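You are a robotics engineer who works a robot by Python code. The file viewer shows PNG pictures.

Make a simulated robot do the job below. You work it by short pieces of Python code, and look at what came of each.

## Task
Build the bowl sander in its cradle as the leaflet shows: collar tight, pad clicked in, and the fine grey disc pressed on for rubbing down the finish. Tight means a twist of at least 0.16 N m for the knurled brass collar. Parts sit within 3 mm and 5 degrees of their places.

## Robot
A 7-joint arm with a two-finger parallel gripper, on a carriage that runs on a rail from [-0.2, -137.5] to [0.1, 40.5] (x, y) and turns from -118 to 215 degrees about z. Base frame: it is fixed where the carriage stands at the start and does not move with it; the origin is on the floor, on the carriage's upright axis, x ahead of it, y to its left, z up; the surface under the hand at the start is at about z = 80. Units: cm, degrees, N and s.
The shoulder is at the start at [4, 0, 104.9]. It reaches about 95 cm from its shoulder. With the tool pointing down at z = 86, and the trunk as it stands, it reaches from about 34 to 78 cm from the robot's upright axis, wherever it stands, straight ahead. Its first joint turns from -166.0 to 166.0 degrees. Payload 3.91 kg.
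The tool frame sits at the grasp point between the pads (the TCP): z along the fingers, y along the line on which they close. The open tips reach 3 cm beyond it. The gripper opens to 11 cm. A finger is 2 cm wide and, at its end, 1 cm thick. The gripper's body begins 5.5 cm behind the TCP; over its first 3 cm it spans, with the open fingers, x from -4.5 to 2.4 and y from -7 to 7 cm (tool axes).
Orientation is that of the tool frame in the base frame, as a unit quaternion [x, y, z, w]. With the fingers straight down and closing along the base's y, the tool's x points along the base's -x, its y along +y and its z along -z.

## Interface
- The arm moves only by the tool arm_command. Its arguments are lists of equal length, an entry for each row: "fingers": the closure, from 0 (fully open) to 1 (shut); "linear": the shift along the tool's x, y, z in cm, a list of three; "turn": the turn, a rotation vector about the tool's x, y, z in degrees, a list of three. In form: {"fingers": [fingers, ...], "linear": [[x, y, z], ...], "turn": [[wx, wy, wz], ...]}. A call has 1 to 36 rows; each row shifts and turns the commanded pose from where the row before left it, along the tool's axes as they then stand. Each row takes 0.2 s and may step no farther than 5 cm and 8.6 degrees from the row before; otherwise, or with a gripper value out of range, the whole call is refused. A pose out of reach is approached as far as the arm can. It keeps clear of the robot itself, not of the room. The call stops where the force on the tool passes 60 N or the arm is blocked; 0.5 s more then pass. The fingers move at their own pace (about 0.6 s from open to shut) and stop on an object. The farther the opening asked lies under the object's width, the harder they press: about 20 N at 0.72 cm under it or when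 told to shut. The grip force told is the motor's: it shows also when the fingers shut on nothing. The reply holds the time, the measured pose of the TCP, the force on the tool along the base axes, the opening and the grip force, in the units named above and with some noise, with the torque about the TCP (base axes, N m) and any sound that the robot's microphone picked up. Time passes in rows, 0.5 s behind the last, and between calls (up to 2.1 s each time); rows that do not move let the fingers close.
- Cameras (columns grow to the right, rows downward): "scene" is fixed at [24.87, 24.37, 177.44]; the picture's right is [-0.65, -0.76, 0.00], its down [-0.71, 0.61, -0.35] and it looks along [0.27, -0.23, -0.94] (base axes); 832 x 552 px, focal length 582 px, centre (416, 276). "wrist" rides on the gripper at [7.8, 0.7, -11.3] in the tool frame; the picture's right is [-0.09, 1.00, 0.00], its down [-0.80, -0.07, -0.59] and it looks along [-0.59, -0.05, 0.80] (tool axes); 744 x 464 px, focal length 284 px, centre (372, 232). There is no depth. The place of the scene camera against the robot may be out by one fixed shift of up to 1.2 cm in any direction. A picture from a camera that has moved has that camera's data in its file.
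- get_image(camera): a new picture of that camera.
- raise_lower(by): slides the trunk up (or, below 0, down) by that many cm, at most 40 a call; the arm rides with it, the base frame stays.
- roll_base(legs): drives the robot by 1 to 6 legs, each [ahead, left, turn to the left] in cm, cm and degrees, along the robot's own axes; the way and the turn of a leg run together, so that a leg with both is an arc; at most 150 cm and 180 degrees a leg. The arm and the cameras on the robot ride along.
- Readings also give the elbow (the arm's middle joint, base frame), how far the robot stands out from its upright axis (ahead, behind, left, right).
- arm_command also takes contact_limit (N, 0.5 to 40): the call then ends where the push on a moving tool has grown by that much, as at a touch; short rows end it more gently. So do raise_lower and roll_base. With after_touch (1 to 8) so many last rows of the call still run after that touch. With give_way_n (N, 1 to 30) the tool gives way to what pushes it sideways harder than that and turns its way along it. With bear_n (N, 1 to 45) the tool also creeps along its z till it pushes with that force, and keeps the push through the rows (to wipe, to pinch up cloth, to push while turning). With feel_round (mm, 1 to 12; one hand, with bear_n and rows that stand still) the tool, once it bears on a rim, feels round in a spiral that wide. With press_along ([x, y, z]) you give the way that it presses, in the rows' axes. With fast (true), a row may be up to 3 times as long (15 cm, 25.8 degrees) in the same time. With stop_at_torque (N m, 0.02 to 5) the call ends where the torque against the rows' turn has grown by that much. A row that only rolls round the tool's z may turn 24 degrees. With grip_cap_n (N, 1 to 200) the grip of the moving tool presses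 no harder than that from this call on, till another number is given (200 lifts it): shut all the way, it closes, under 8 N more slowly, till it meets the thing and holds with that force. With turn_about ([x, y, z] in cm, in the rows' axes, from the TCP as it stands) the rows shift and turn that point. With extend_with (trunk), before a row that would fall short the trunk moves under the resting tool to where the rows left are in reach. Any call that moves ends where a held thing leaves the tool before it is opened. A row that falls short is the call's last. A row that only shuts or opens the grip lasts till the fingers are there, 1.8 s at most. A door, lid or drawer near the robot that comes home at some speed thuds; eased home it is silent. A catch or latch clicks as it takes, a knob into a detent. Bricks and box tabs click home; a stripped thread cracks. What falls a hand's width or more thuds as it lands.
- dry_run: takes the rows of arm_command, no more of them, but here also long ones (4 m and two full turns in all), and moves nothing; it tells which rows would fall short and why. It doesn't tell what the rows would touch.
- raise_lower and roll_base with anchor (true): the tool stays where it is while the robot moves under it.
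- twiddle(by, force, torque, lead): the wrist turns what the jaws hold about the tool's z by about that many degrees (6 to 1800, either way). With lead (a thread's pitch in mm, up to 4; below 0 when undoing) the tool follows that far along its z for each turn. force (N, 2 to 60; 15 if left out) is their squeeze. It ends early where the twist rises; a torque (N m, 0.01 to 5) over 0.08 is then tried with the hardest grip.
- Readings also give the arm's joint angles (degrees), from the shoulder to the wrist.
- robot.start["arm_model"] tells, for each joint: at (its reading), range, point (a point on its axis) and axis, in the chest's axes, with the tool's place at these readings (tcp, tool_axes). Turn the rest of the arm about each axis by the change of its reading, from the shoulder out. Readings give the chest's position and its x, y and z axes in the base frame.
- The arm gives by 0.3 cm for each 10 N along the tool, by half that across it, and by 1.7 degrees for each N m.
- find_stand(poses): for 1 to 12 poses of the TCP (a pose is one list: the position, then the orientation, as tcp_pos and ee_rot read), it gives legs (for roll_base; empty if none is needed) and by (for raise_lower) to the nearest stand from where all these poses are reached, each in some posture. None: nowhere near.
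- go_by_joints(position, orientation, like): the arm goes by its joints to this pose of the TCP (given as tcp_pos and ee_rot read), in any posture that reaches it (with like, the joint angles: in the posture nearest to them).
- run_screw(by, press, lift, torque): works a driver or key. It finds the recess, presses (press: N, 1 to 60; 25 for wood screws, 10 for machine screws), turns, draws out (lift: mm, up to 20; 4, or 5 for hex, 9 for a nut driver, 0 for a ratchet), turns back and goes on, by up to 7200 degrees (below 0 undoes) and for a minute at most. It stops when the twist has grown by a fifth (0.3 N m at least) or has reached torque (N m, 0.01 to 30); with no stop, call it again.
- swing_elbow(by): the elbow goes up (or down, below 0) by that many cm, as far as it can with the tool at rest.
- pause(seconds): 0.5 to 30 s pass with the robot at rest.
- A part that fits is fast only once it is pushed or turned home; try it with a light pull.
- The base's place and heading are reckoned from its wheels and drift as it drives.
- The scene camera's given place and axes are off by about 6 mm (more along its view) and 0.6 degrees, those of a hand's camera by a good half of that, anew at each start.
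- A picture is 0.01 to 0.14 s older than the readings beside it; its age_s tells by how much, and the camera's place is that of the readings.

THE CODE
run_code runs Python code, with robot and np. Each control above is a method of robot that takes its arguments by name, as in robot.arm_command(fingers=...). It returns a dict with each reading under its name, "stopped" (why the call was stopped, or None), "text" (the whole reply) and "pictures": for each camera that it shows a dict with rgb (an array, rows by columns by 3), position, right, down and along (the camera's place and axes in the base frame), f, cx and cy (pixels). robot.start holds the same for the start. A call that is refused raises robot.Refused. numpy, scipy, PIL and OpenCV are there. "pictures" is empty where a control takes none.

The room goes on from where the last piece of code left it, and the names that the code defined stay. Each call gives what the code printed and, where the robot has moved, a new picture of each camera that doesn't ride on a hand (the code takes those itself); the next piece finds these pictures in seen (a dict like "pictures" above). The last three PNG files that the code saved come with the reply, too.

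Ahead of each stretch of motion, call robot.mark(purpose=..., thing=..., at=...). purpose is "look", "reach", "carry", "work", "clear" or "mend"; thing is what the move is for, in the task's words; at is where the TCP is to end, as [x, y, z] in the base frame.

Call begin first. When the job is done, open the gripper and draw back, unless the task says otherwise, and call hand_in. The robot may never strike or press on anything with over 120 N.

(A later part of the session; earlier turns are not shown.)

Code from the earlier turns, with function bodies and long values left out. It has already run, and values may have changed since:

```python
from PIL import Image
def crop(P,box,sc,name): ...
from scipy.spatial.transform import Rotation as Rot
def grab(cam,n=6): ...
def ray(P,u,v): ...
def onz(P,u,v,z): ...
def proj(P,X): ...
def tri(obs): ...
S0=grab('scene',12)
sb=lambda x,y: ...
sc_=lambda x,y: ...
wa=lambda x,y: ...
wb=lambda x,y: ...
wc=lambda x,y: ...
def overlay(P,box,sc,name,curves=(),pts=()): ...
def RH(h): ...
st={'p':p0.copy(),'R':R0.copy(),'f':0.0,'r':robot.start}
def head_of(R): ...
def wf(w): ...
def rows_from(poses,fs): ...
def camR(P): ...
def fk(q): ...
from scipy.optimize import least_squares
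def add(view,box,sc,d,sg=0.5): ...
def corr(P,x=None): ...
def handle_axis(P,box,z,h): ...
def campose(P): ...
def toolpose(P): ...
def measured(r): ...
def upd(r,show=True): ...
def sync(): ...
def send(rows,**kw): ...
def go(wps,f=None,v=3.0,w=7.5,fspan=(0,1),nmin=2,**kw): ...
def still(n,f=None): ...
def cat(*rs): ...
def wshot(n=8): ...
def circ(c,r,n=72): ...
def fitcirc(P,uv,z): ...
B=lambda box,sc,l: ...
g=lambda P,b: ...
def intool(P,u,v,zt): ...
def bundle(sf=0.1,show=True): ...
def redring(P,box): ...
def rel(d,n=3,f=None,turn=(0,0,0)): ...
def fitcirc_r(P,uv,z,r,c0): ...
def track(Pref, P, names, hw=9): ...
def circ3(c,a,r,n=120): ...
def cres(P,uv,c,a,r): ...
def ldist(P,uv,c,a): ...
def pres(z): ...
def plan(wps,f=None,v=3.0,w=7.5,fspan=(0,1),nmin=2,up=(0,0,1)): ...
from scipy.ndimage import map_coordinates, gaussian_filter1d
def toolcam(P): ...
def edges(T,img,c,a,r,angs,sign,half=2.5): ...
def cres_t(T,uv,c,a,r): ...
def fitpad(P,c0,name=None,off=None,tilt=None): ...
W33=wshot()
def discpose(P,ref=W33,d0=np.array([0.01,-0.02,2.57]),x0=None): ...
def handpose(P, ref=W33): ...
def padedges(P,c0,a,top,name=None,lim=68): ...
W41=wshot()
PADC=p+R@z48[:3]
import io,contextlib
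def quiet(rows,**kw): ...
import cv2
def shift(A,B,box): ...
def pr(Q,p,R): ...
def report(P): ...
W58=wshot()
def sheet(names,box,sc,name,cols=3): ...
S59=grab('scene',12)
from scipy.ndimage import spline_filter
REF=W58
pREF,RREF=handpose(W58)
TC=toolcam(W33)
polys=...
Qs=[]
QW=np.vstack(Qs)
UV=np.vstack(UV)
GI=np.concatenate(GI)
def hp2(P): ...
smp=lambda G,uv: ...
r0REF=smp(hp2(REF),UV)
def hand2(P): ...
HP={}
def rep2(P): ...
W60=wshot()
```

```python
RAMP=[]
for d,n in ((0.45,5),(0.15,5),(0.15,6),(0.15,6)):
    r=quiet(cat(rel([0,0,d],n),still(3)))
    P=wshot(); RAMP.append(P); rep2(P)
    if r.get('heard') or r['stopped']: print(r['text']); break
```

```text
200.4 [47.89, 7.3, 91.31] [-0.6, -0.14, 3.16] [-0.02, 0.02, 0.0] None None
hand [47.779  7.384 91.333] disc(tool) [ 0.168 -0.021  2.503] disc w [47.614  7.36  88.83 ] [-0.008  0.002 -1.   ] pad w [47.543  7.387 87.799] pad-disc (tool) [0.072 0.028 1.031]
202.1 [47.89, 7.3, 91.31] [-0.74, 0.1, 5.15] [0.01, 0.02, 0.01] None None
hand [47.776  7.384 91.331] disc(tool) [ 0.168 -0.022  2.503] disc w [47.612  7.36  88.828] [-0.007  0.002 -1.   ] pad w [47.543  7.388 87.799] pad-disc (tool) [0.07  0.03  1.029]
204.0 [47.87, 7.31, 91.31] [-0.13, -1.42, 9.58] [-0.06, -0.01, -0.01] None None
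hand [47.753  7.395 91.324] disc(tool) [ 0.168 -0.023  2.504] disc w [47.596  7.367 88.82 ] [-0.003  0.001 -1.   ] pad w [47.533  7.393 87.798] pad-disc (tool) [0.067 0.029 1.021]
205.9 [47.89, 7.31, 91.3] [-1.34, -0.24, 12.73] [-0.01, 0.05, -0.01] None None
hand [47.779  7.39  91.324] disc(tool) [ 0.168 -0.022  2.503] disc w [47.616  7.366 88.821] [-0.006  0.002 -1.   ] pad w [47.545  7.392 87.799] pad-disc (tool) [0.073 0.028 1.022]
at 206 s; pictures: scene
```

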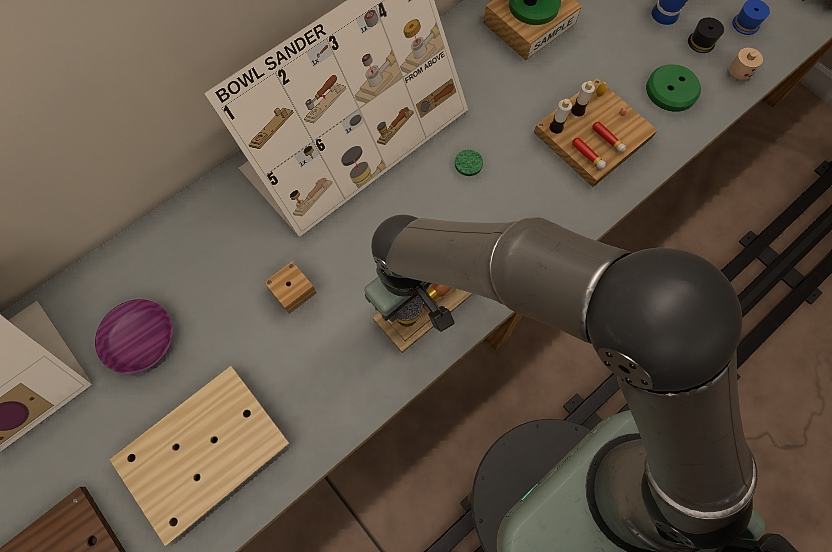

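```python
for d,n,h in ((0.15,6,3),(0.15,6,3),(0.12,6,10)):
    r=quiet(cat(rel([0,0,d],n),still(h)))
    P=wshot(); RAMP.append(P); rep2(P)
    if r.get('heard') or r['stopped']: print(r['text']); break
print(r['text'][:300])
```

```text
207.8 [47.9, 7.31, 91.3] [-1.7, -0.39, 14.76] [-0.03, 0.05, 0.02] None None
hand [47.786  7.392 91.322] disc(tool) [ 0.168 -0.022  2.503] disc w [47.623  7.367 88.819] [-0.006  0.002 -1.   ] pad w [47.55   7.394 87.799] pad-disc (tool) [0.075 0.028 1.02 ]
209.7 [47.91, 7.31, 91.3] [-2.44, -0.02, 19.98] [0.0, 0.12, 0.0] None None
hand [47.798  7.393 91.32 ] disc(tool) [ 0.169 -0.022  2.501] disc w [47.634  7.368 88.819] [-0.006  0.002 -1.   ] pad w [47.562  7.395 87.799] pad-disc (tool) [0.073 0.028 1.02 ]
213.0 [47.93, 7.31, 91.3] [-2.66, -0.47, 22.39] [-0.05, 0.15, -0.03] None None
hand [47.811  7.394 91.316] disc(tool) [ 0.168 -0.022  2.5  ] disc w [47.648  7.369 88.815] [-0.006  0.002 -1.   ] pad w [47.575  7.397 87.799] pad-disc (tool) [0.074 0.029 1.016]
clock: 213.0
tcp_pos: [47.93, 7.31, 91.3]
ee_rot: [0.0, 1.0, 0.0, -0.001]
contact_force: [-1.9, -0.7, 23.1]
mean force: [-2.66, -0.47, 22.39]
wrist_torque: [-0.05, 0.15, -0.03]
grip_width: 5.19
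grip_force: 19.5
joint angles: [-13.0, 25.0, -3.9, 117.1, 2.6, 38.0, 7.3]
elbow: [23.06, 4.01, 137.69]
joi
at 213 s; pictures: scene
```

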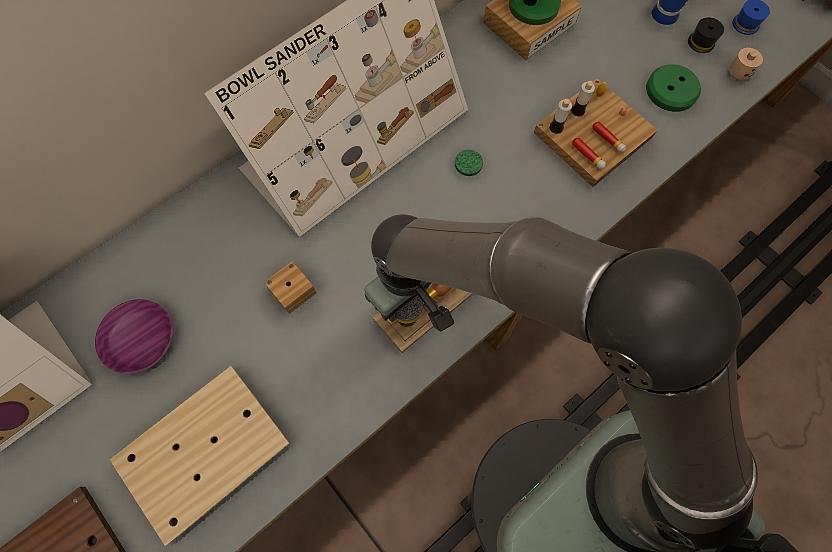

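```python
r=quiet(cat(rel([0.02,0,0.14],6),still(8)))
P=wshot(); RAMP.append(P); rep2(P)
```

```text
215.9 [47.9, 7.31, 91.29] [-0.84, -0.19, 24.07] [-0.06, 0.06, -0.05] None None
hand [47.789  7.39  91.305] disc(tool) [ 0.169 -0.021  2.492] disc w [47.635  7.37  88.812] [-0.003  0.002 -1.   ] pad w [47.572  7.397 87.799] pad-disc (tool) [0.069 0.027 1.013]
at 216 s; pictures: scene
```

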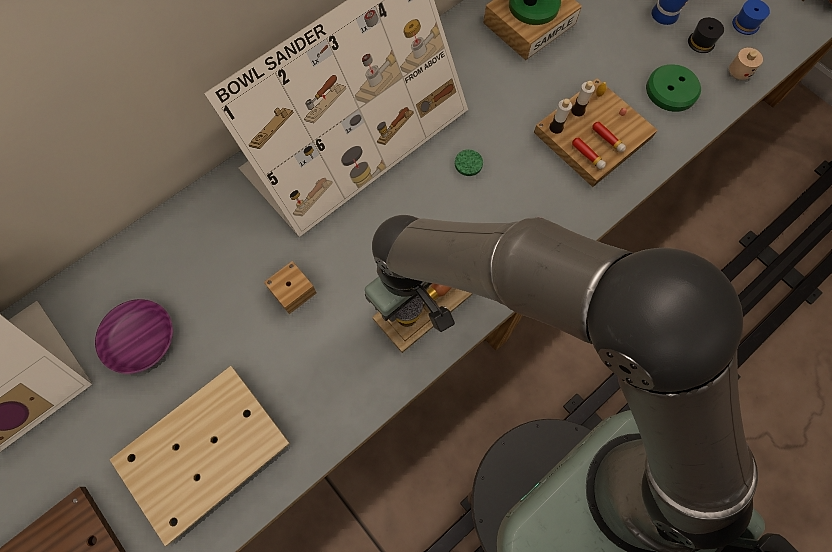

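```python
r=quiet(cat(rel([-0.02,0,-0.85],10),still(4)))
P=wshot(); RAMP.append(P); rep2(P)
r=quiet(still(7),grip_cap_n=1.5)
print(r['grip_width'],r['grip_force'])
P=wshot(); RAMP.append(P); rep2(P)
```

```text
218.8 [47.91, 7.32, 91.3] [0.95, -1.76, 4.26] [-0.02, -0.06, 0.01] None None
hand [47.791  7.402 91.313] disc(tool) [ 0.169 -0.022  2.49 ] disc w [47.634  7.377 88.822] [-0.004  0.001 -1.   ] pad w [47.573  7.402 87.799] pad-disc (tool) [0.066 0.026 1.023]
220.3 [47.82, 7.47, 91.24] [0.64, -1.31, 3.44] [-0.05, -0.03, 0.01] None None
5.27 2.5
hand [47.757  7.396 91.218] disc(tool) [ 0.15  -0.022  2.393] disc w [47.614  7.378 88.825] [-0.001  0.002 -1.   ] pad w [47.559  7.403 87.798] pad-disc (tool) [0.058 0.023 1.026]
at 220 s; pictures: scene
```

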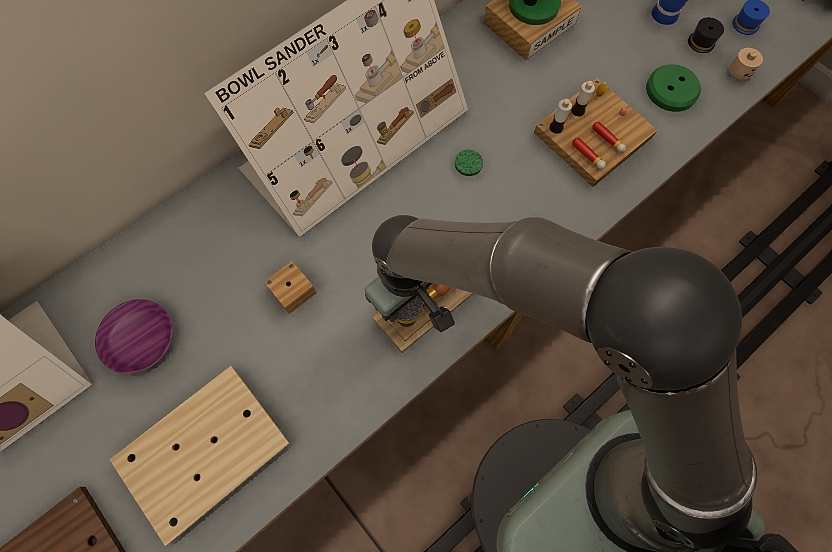

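```python
robot.mark(purpose='work', thing='fine grey disc', at=[47.78,7.39,91.35])
r=quiet(cat(rel([-0.04,-0.07,-0.08],3),still(7)),grip_cap_n=1)
print(r['grip_width'],r['grip_force'])
P=wshot(); RAMP.append(P); rep2(P)
```

```text
222.4 [47.88, 7.4, 91.12] [-0.87, 1.39, 2.81] [0.04, 0.01, 0.01] None None
5.27 2.6
hand [47.824  7.369 91.207] disc(tool) [ 0.151 -0.015  2.377] disc w [47.675  7.366 88.831] [-0.009  0.003 -1.   ] pad w [47.605  7.395 87.798] pad-disc (tool) [0.07  0.023 1.032]
at 222 s; pictures: scene
```

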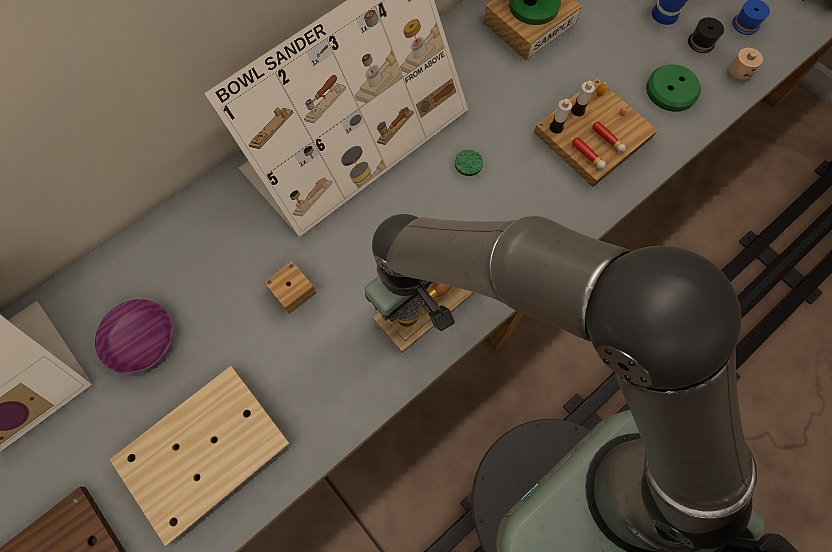

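```python
r=quiet(cat(rel([0.02,0.035,-0.10],3),still(8)))
print(r['grip_width'],r['grip_force'])
P=wshot(); RAMP.append(P); rep2(P)
```

```text
224.7 [47.83, 7.37, 91.12] [-0.45, -0.67, -0.14] [0.02, 0.04, 0.02] None None
5.27 2.9
hand [47.78   7.341 91.202] disc(tool) [ 0.153 -0.02   2.377] disc w [47.629  7.328 88.825] [-0.004  0.001 -1.   ] pad w [47.572  7.351 87.798] pad-disc (tool) [0.058 0.02  1.027]
at 225 s; pictures: scene
```

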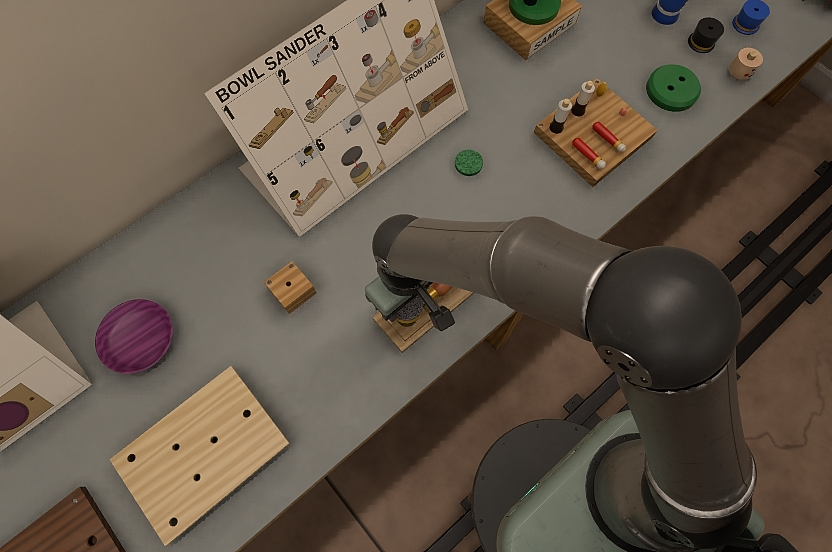

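```python
r=quiet(cat(rel([0.0,0.0,-0.045],2),still(8)))
print(r['grip_width'],r['grip_force'])
P=wshot(); RAMP.append(P); rep2(P)
```

```text
226.8 [47.84, 7.38, 91.17] [-0.2, -0.19, -2.1] [0.04, -0.02, -0.02] None None
5.27 2.5
hand [47.789  7.348 91.26 ] disc(tool) [ 0.153 -0.02   2.383] disc w [47.639  7.336 88.876] [-0.003  0.004 -1.   ] pad w [47.591  7.366 87.798] pad-disc (tool) [0.05  0.026 1.078]
at 227 s; pictures: scene
```

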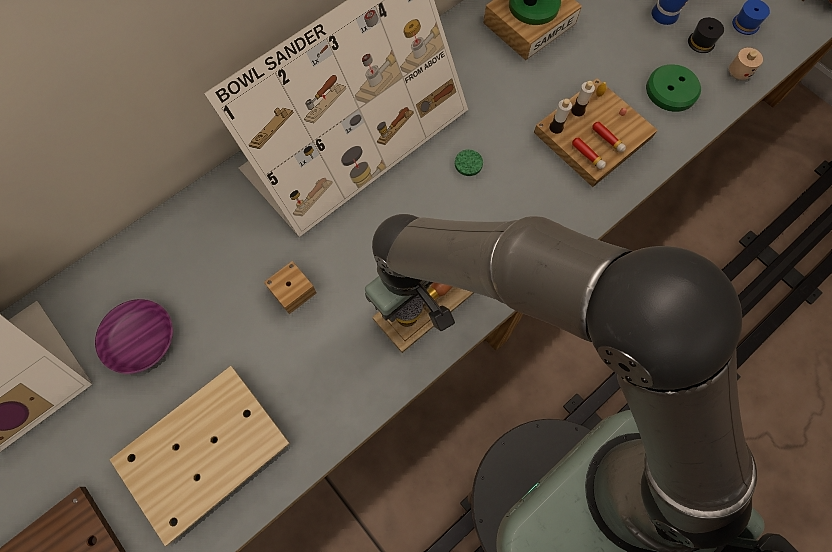

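```python
robot.mark(purpose='clear', thing='fine grey disc', at=[45,-8,105])
r=quiet(cat(rel([0,0,0.08],2),still(1),still(5,wf(7.5))))
print(r['grip_width'],r['grip_force'],r['contact_force'])
W61=wshot(); rep2(W61)
crop(W61,(280,92,460,262),6,'a.png')
```

```text
228.7 [47.92, 7.42, 91.17] [-0.18, -0.2, -0.28] [0.01, -0.04, -0.01] None None
7.48 0.0 [-0.2, 1.1, -0.6]
hand [47.8    7.355 91.307] disc(tool) [ 0.171 -0.007  2.488] disc w [47.632  7.357 88.819] [-0.001  0.001 -1.   ] pad w [47.571  7.386 87.798] pad-disc (tool) [0.062 0.025 1.021]
at 229 s; pictures: scene, a.png
```

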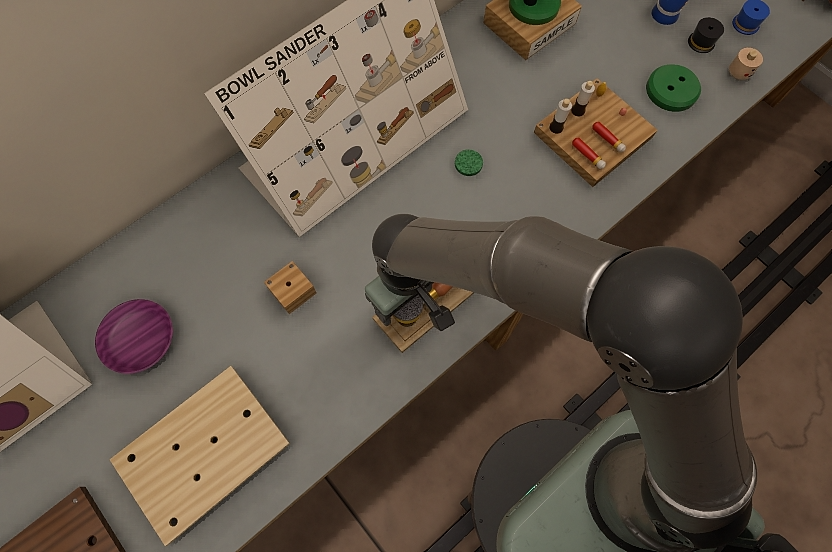

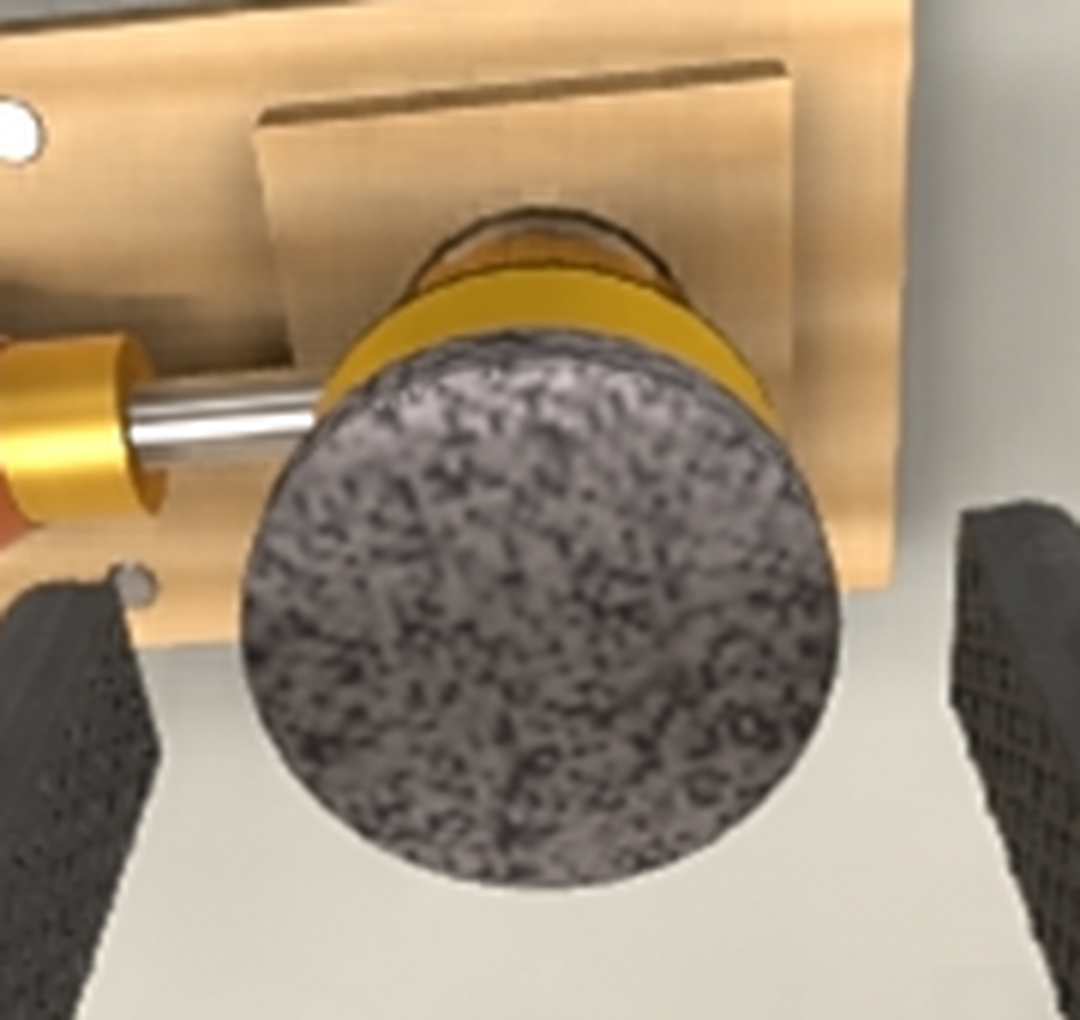

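```python
sync()
h=head_of(st['R']); print(h)
rows=plan([(st['p'][0],st['p'][1],96.0,h),(45,-8,105,h)],0.0,15,60)
print(len(rows['fingers']), np.round(np.cumsum(rows['linear'],0),2).tolist(), np.round(np.sum(rows['turn'],0),2))
```

```text
180.04383764836575
3 [[0.02, -0.1, -5.71], [1.82, -9.79, -12.86], [2.84, -15.34, -13.73]] [ 0.18 -0.01 -0.  ]
at 229 s; pictures: none, as the robot has not moved
```

```python
robot.mark(purpose='clear', thing='bowl sander', at=[45,-8,105])
r=go([(st['p'][0],st['p'][1],96.0,180),(45,-8,105,180)],f=0.0,grip_cap_n=200)
W62=wshot(); S62=grab('scene',10)
crop(W62,(250,40,650,260),4,'a.png')
crop(S62,(350,220,520,370),8,'b.png')
crop(S62,(195,0,480,245),5,'c.png')
```

```text
clock: 231.1
tcp_pos: [45.08, -8.22, 104.92]
ee_rot: [0.0, 1.0, 0.0, 0.001]
contact_force: [0.2, -1.6, 0.3]
wrist_torque: [-0.01, -0.04, -0.03]
grip_width: 10.79
grip_force: 0.0
joint angles: [1.1, 9.0, -11.2, 114.3, 2.0, 56.8, -13.4]
joints allow a turn about the tool's z of: [190.0, -160.0]
chest position: [-0.01, 0.01, 105.04]
>> meas [ 45.02   -8.233 104.971] heading 180.10 z axis [ 0.0014 -0.0011 -1.    ]
>> cmd  [ 45.  -8. 105.] heading 180.00 z axis [ 0.  0. -1.]
stopped None
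at 231 s; pictures: scene, a.png, b.png, c.png
```

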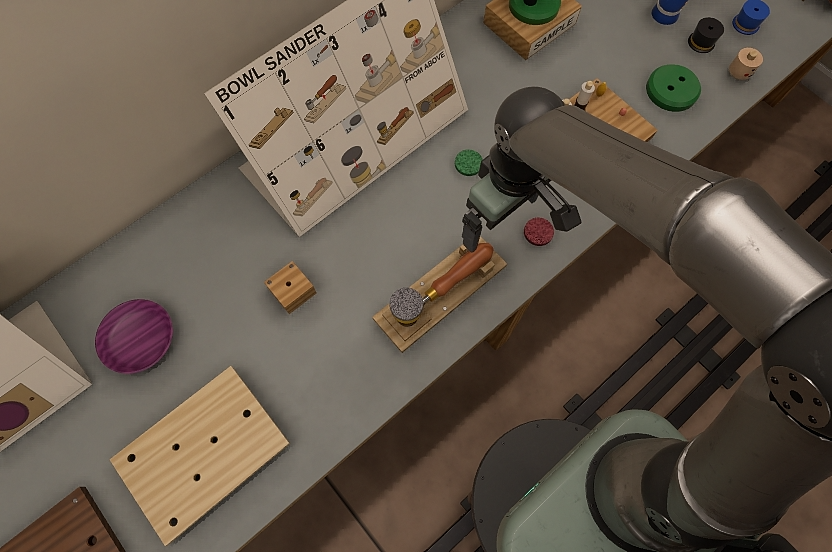

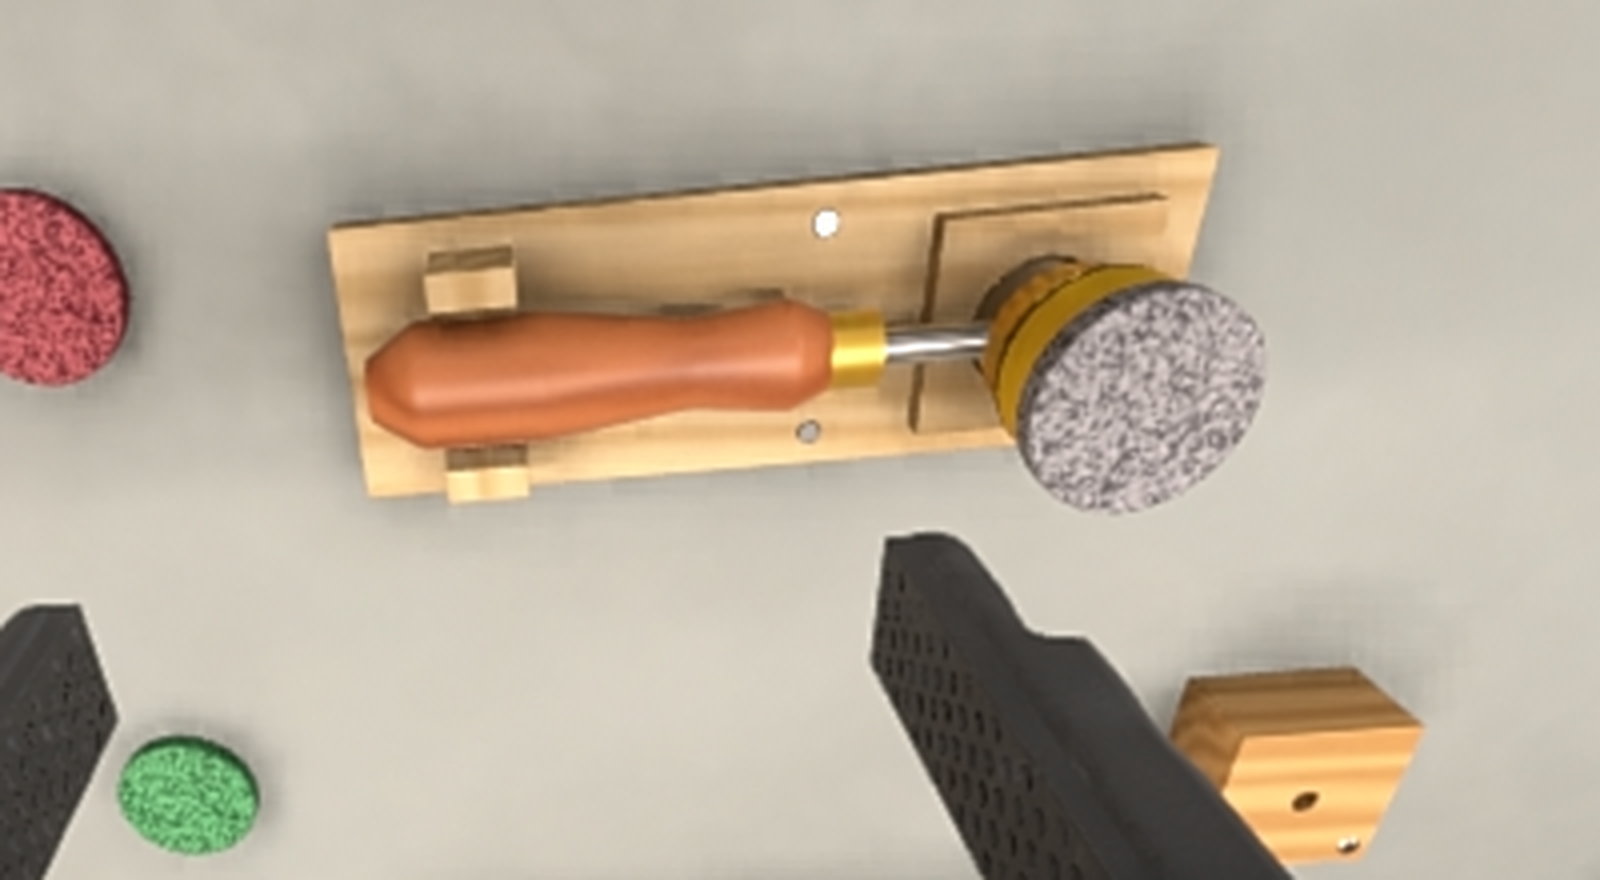

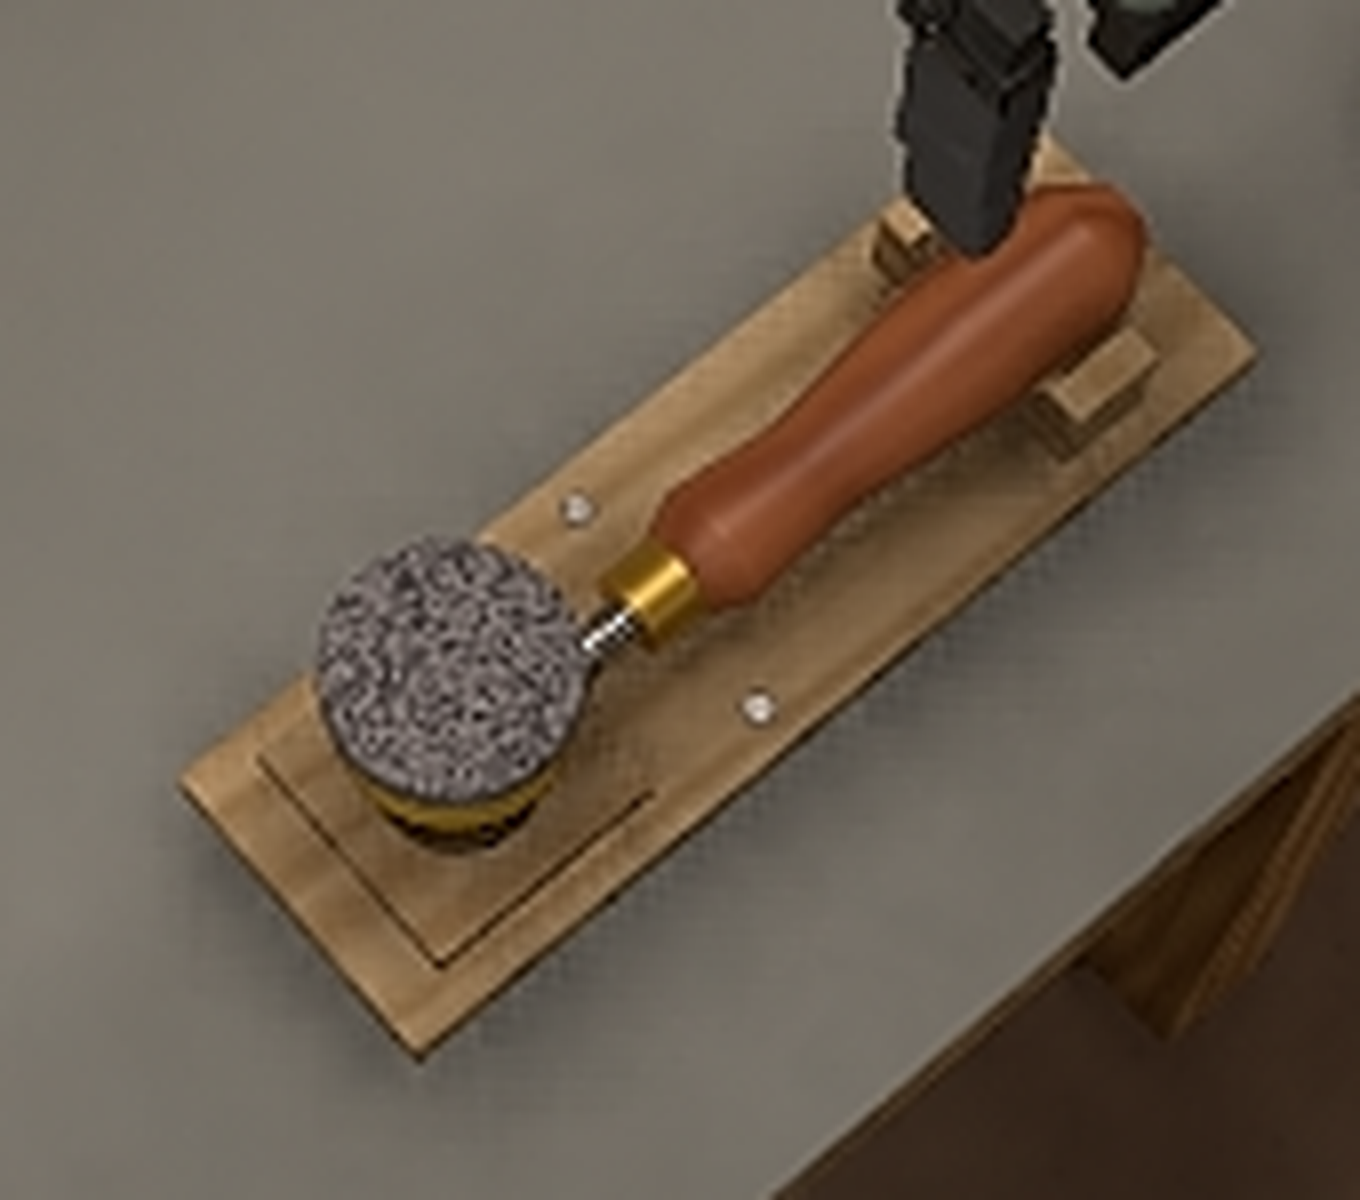

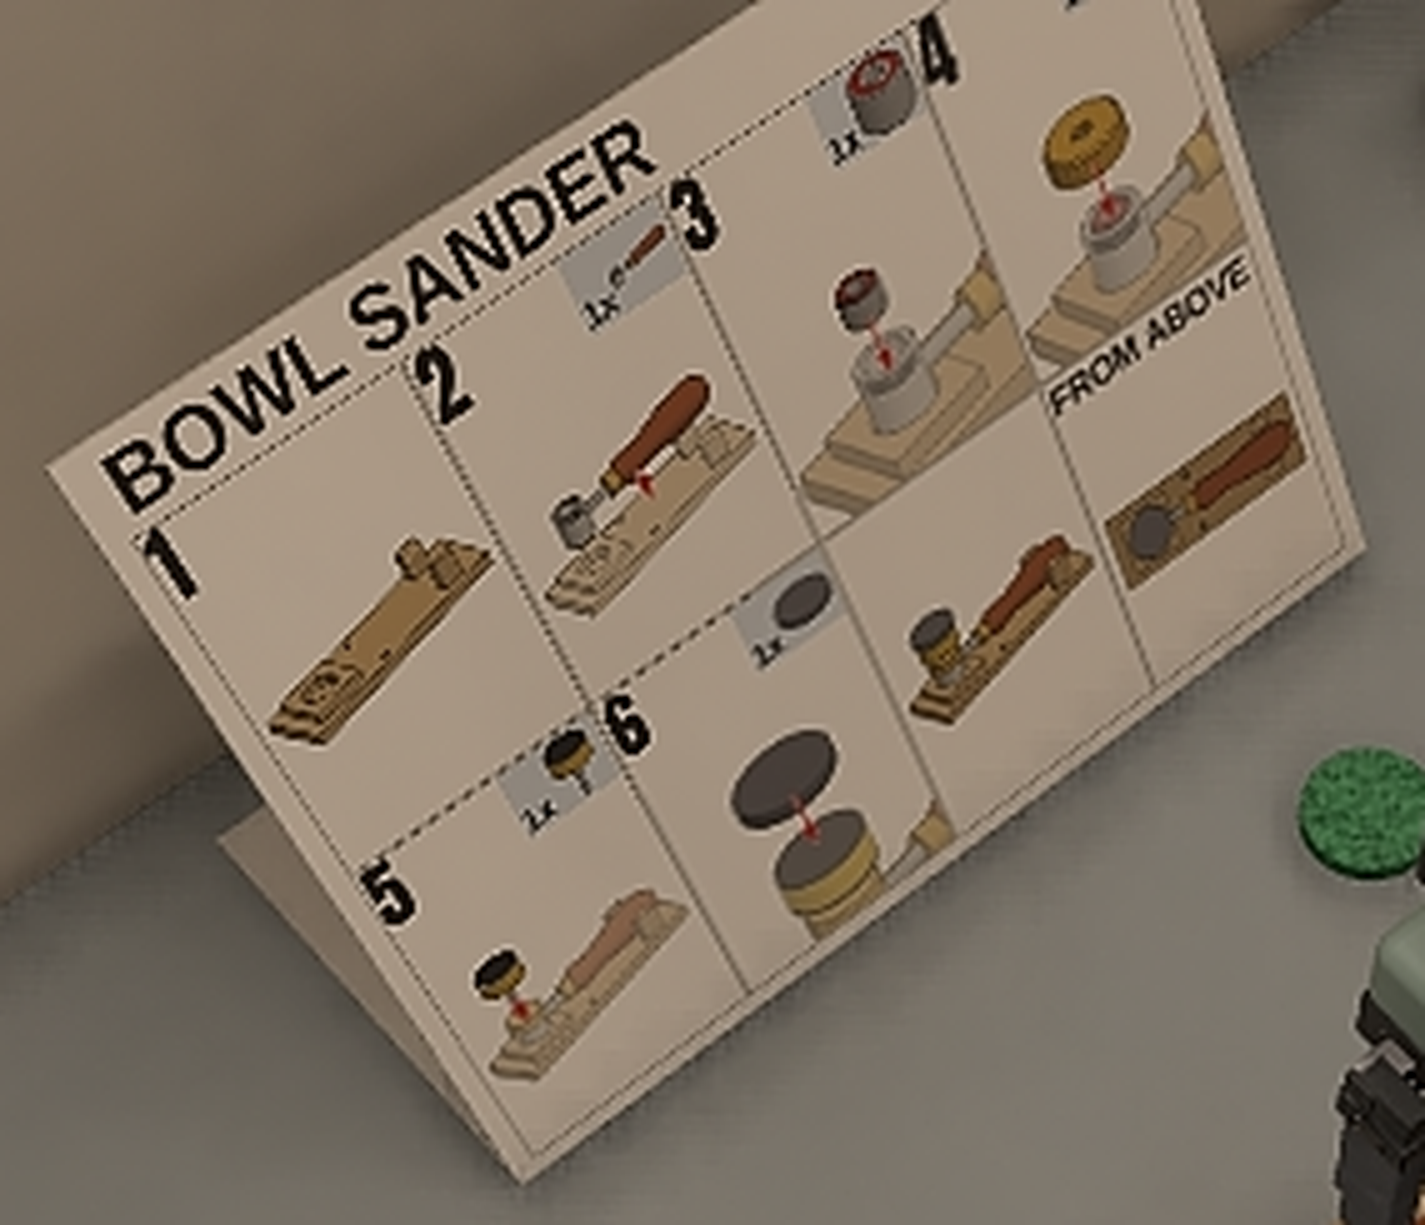

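```python
A=S0['rgb'].astype(float);Bm=S62['rgb'].astype(float)
g=np.median(A/(Bm+1e-3),axis=(0,1))
D=np.clip(128+2*(Bm*g-A),0,255).astype(np.uint8)
Image.fromarray(np.vstack([S0['rgb'],D])).save('a.png')
crop(W62,(470,85,580,180),12,'b.png')
```

```text
at 231 s; pictures: a.png, b.png
```

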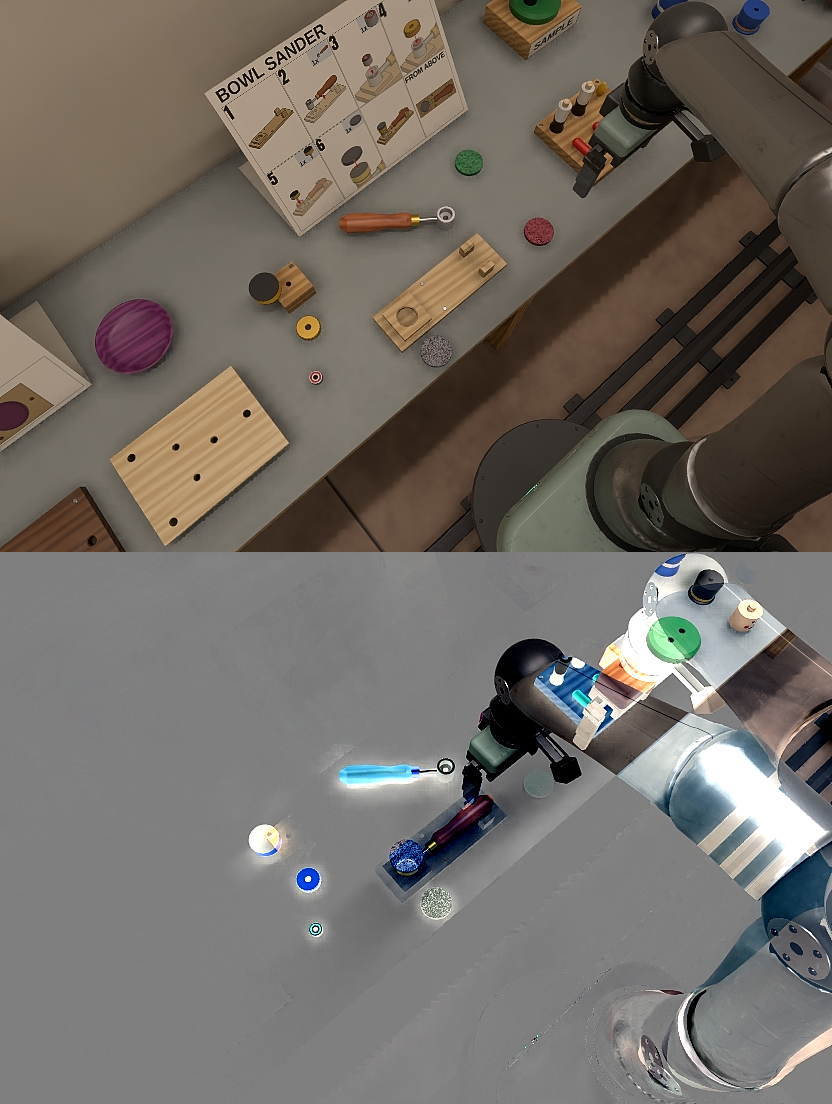

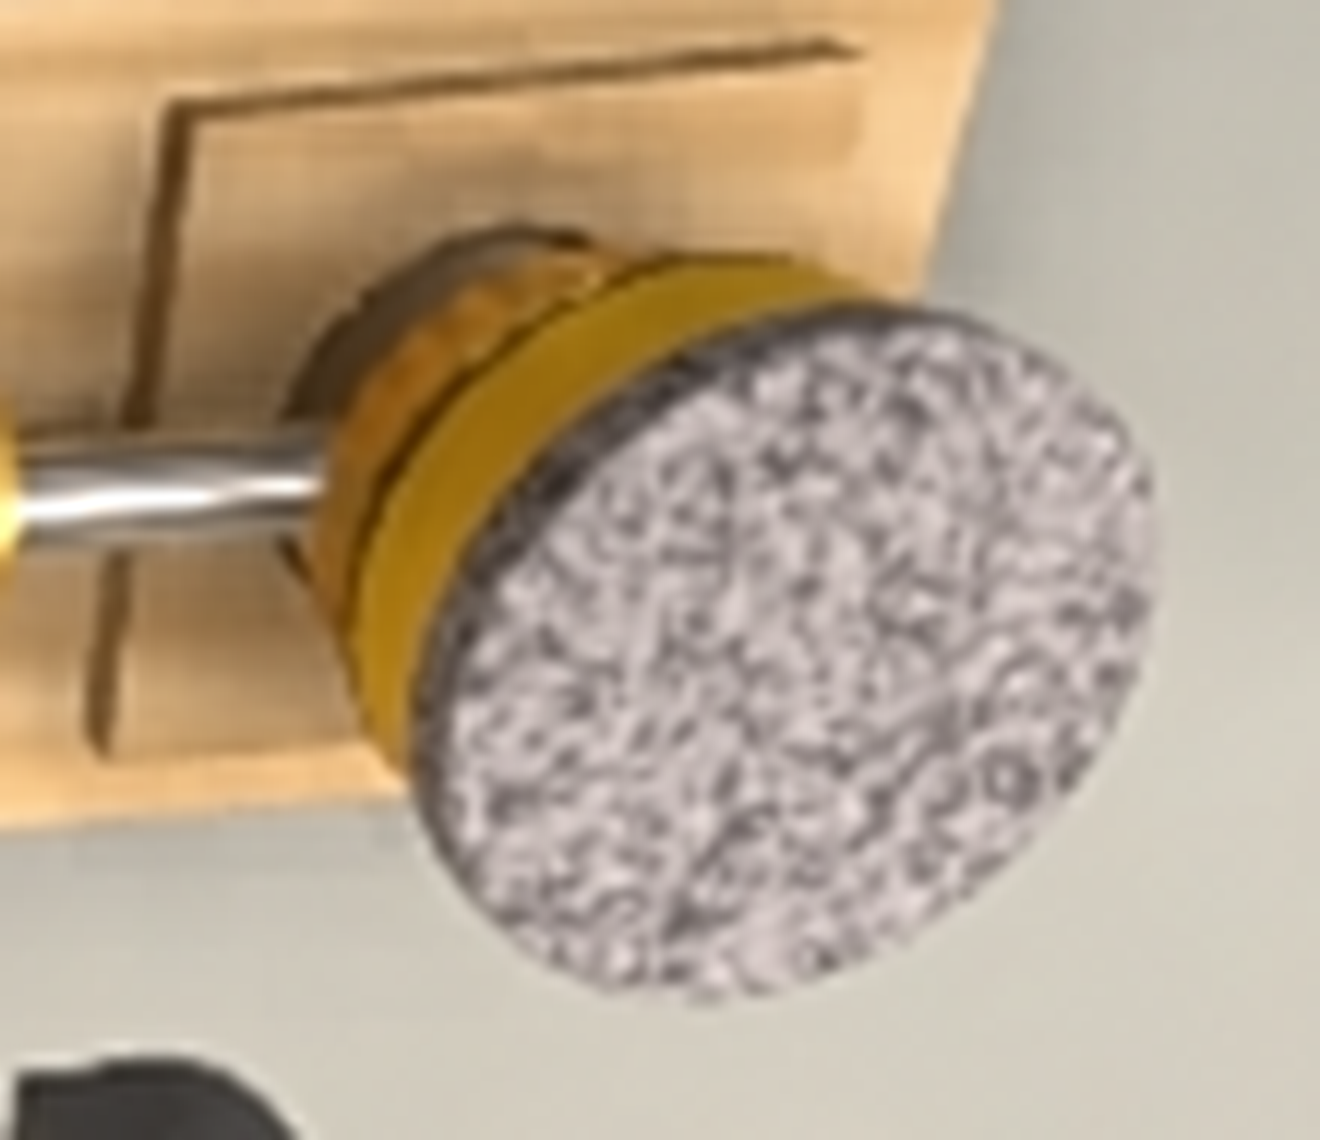

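Request:
hand_in()

```text
Handed in.
```

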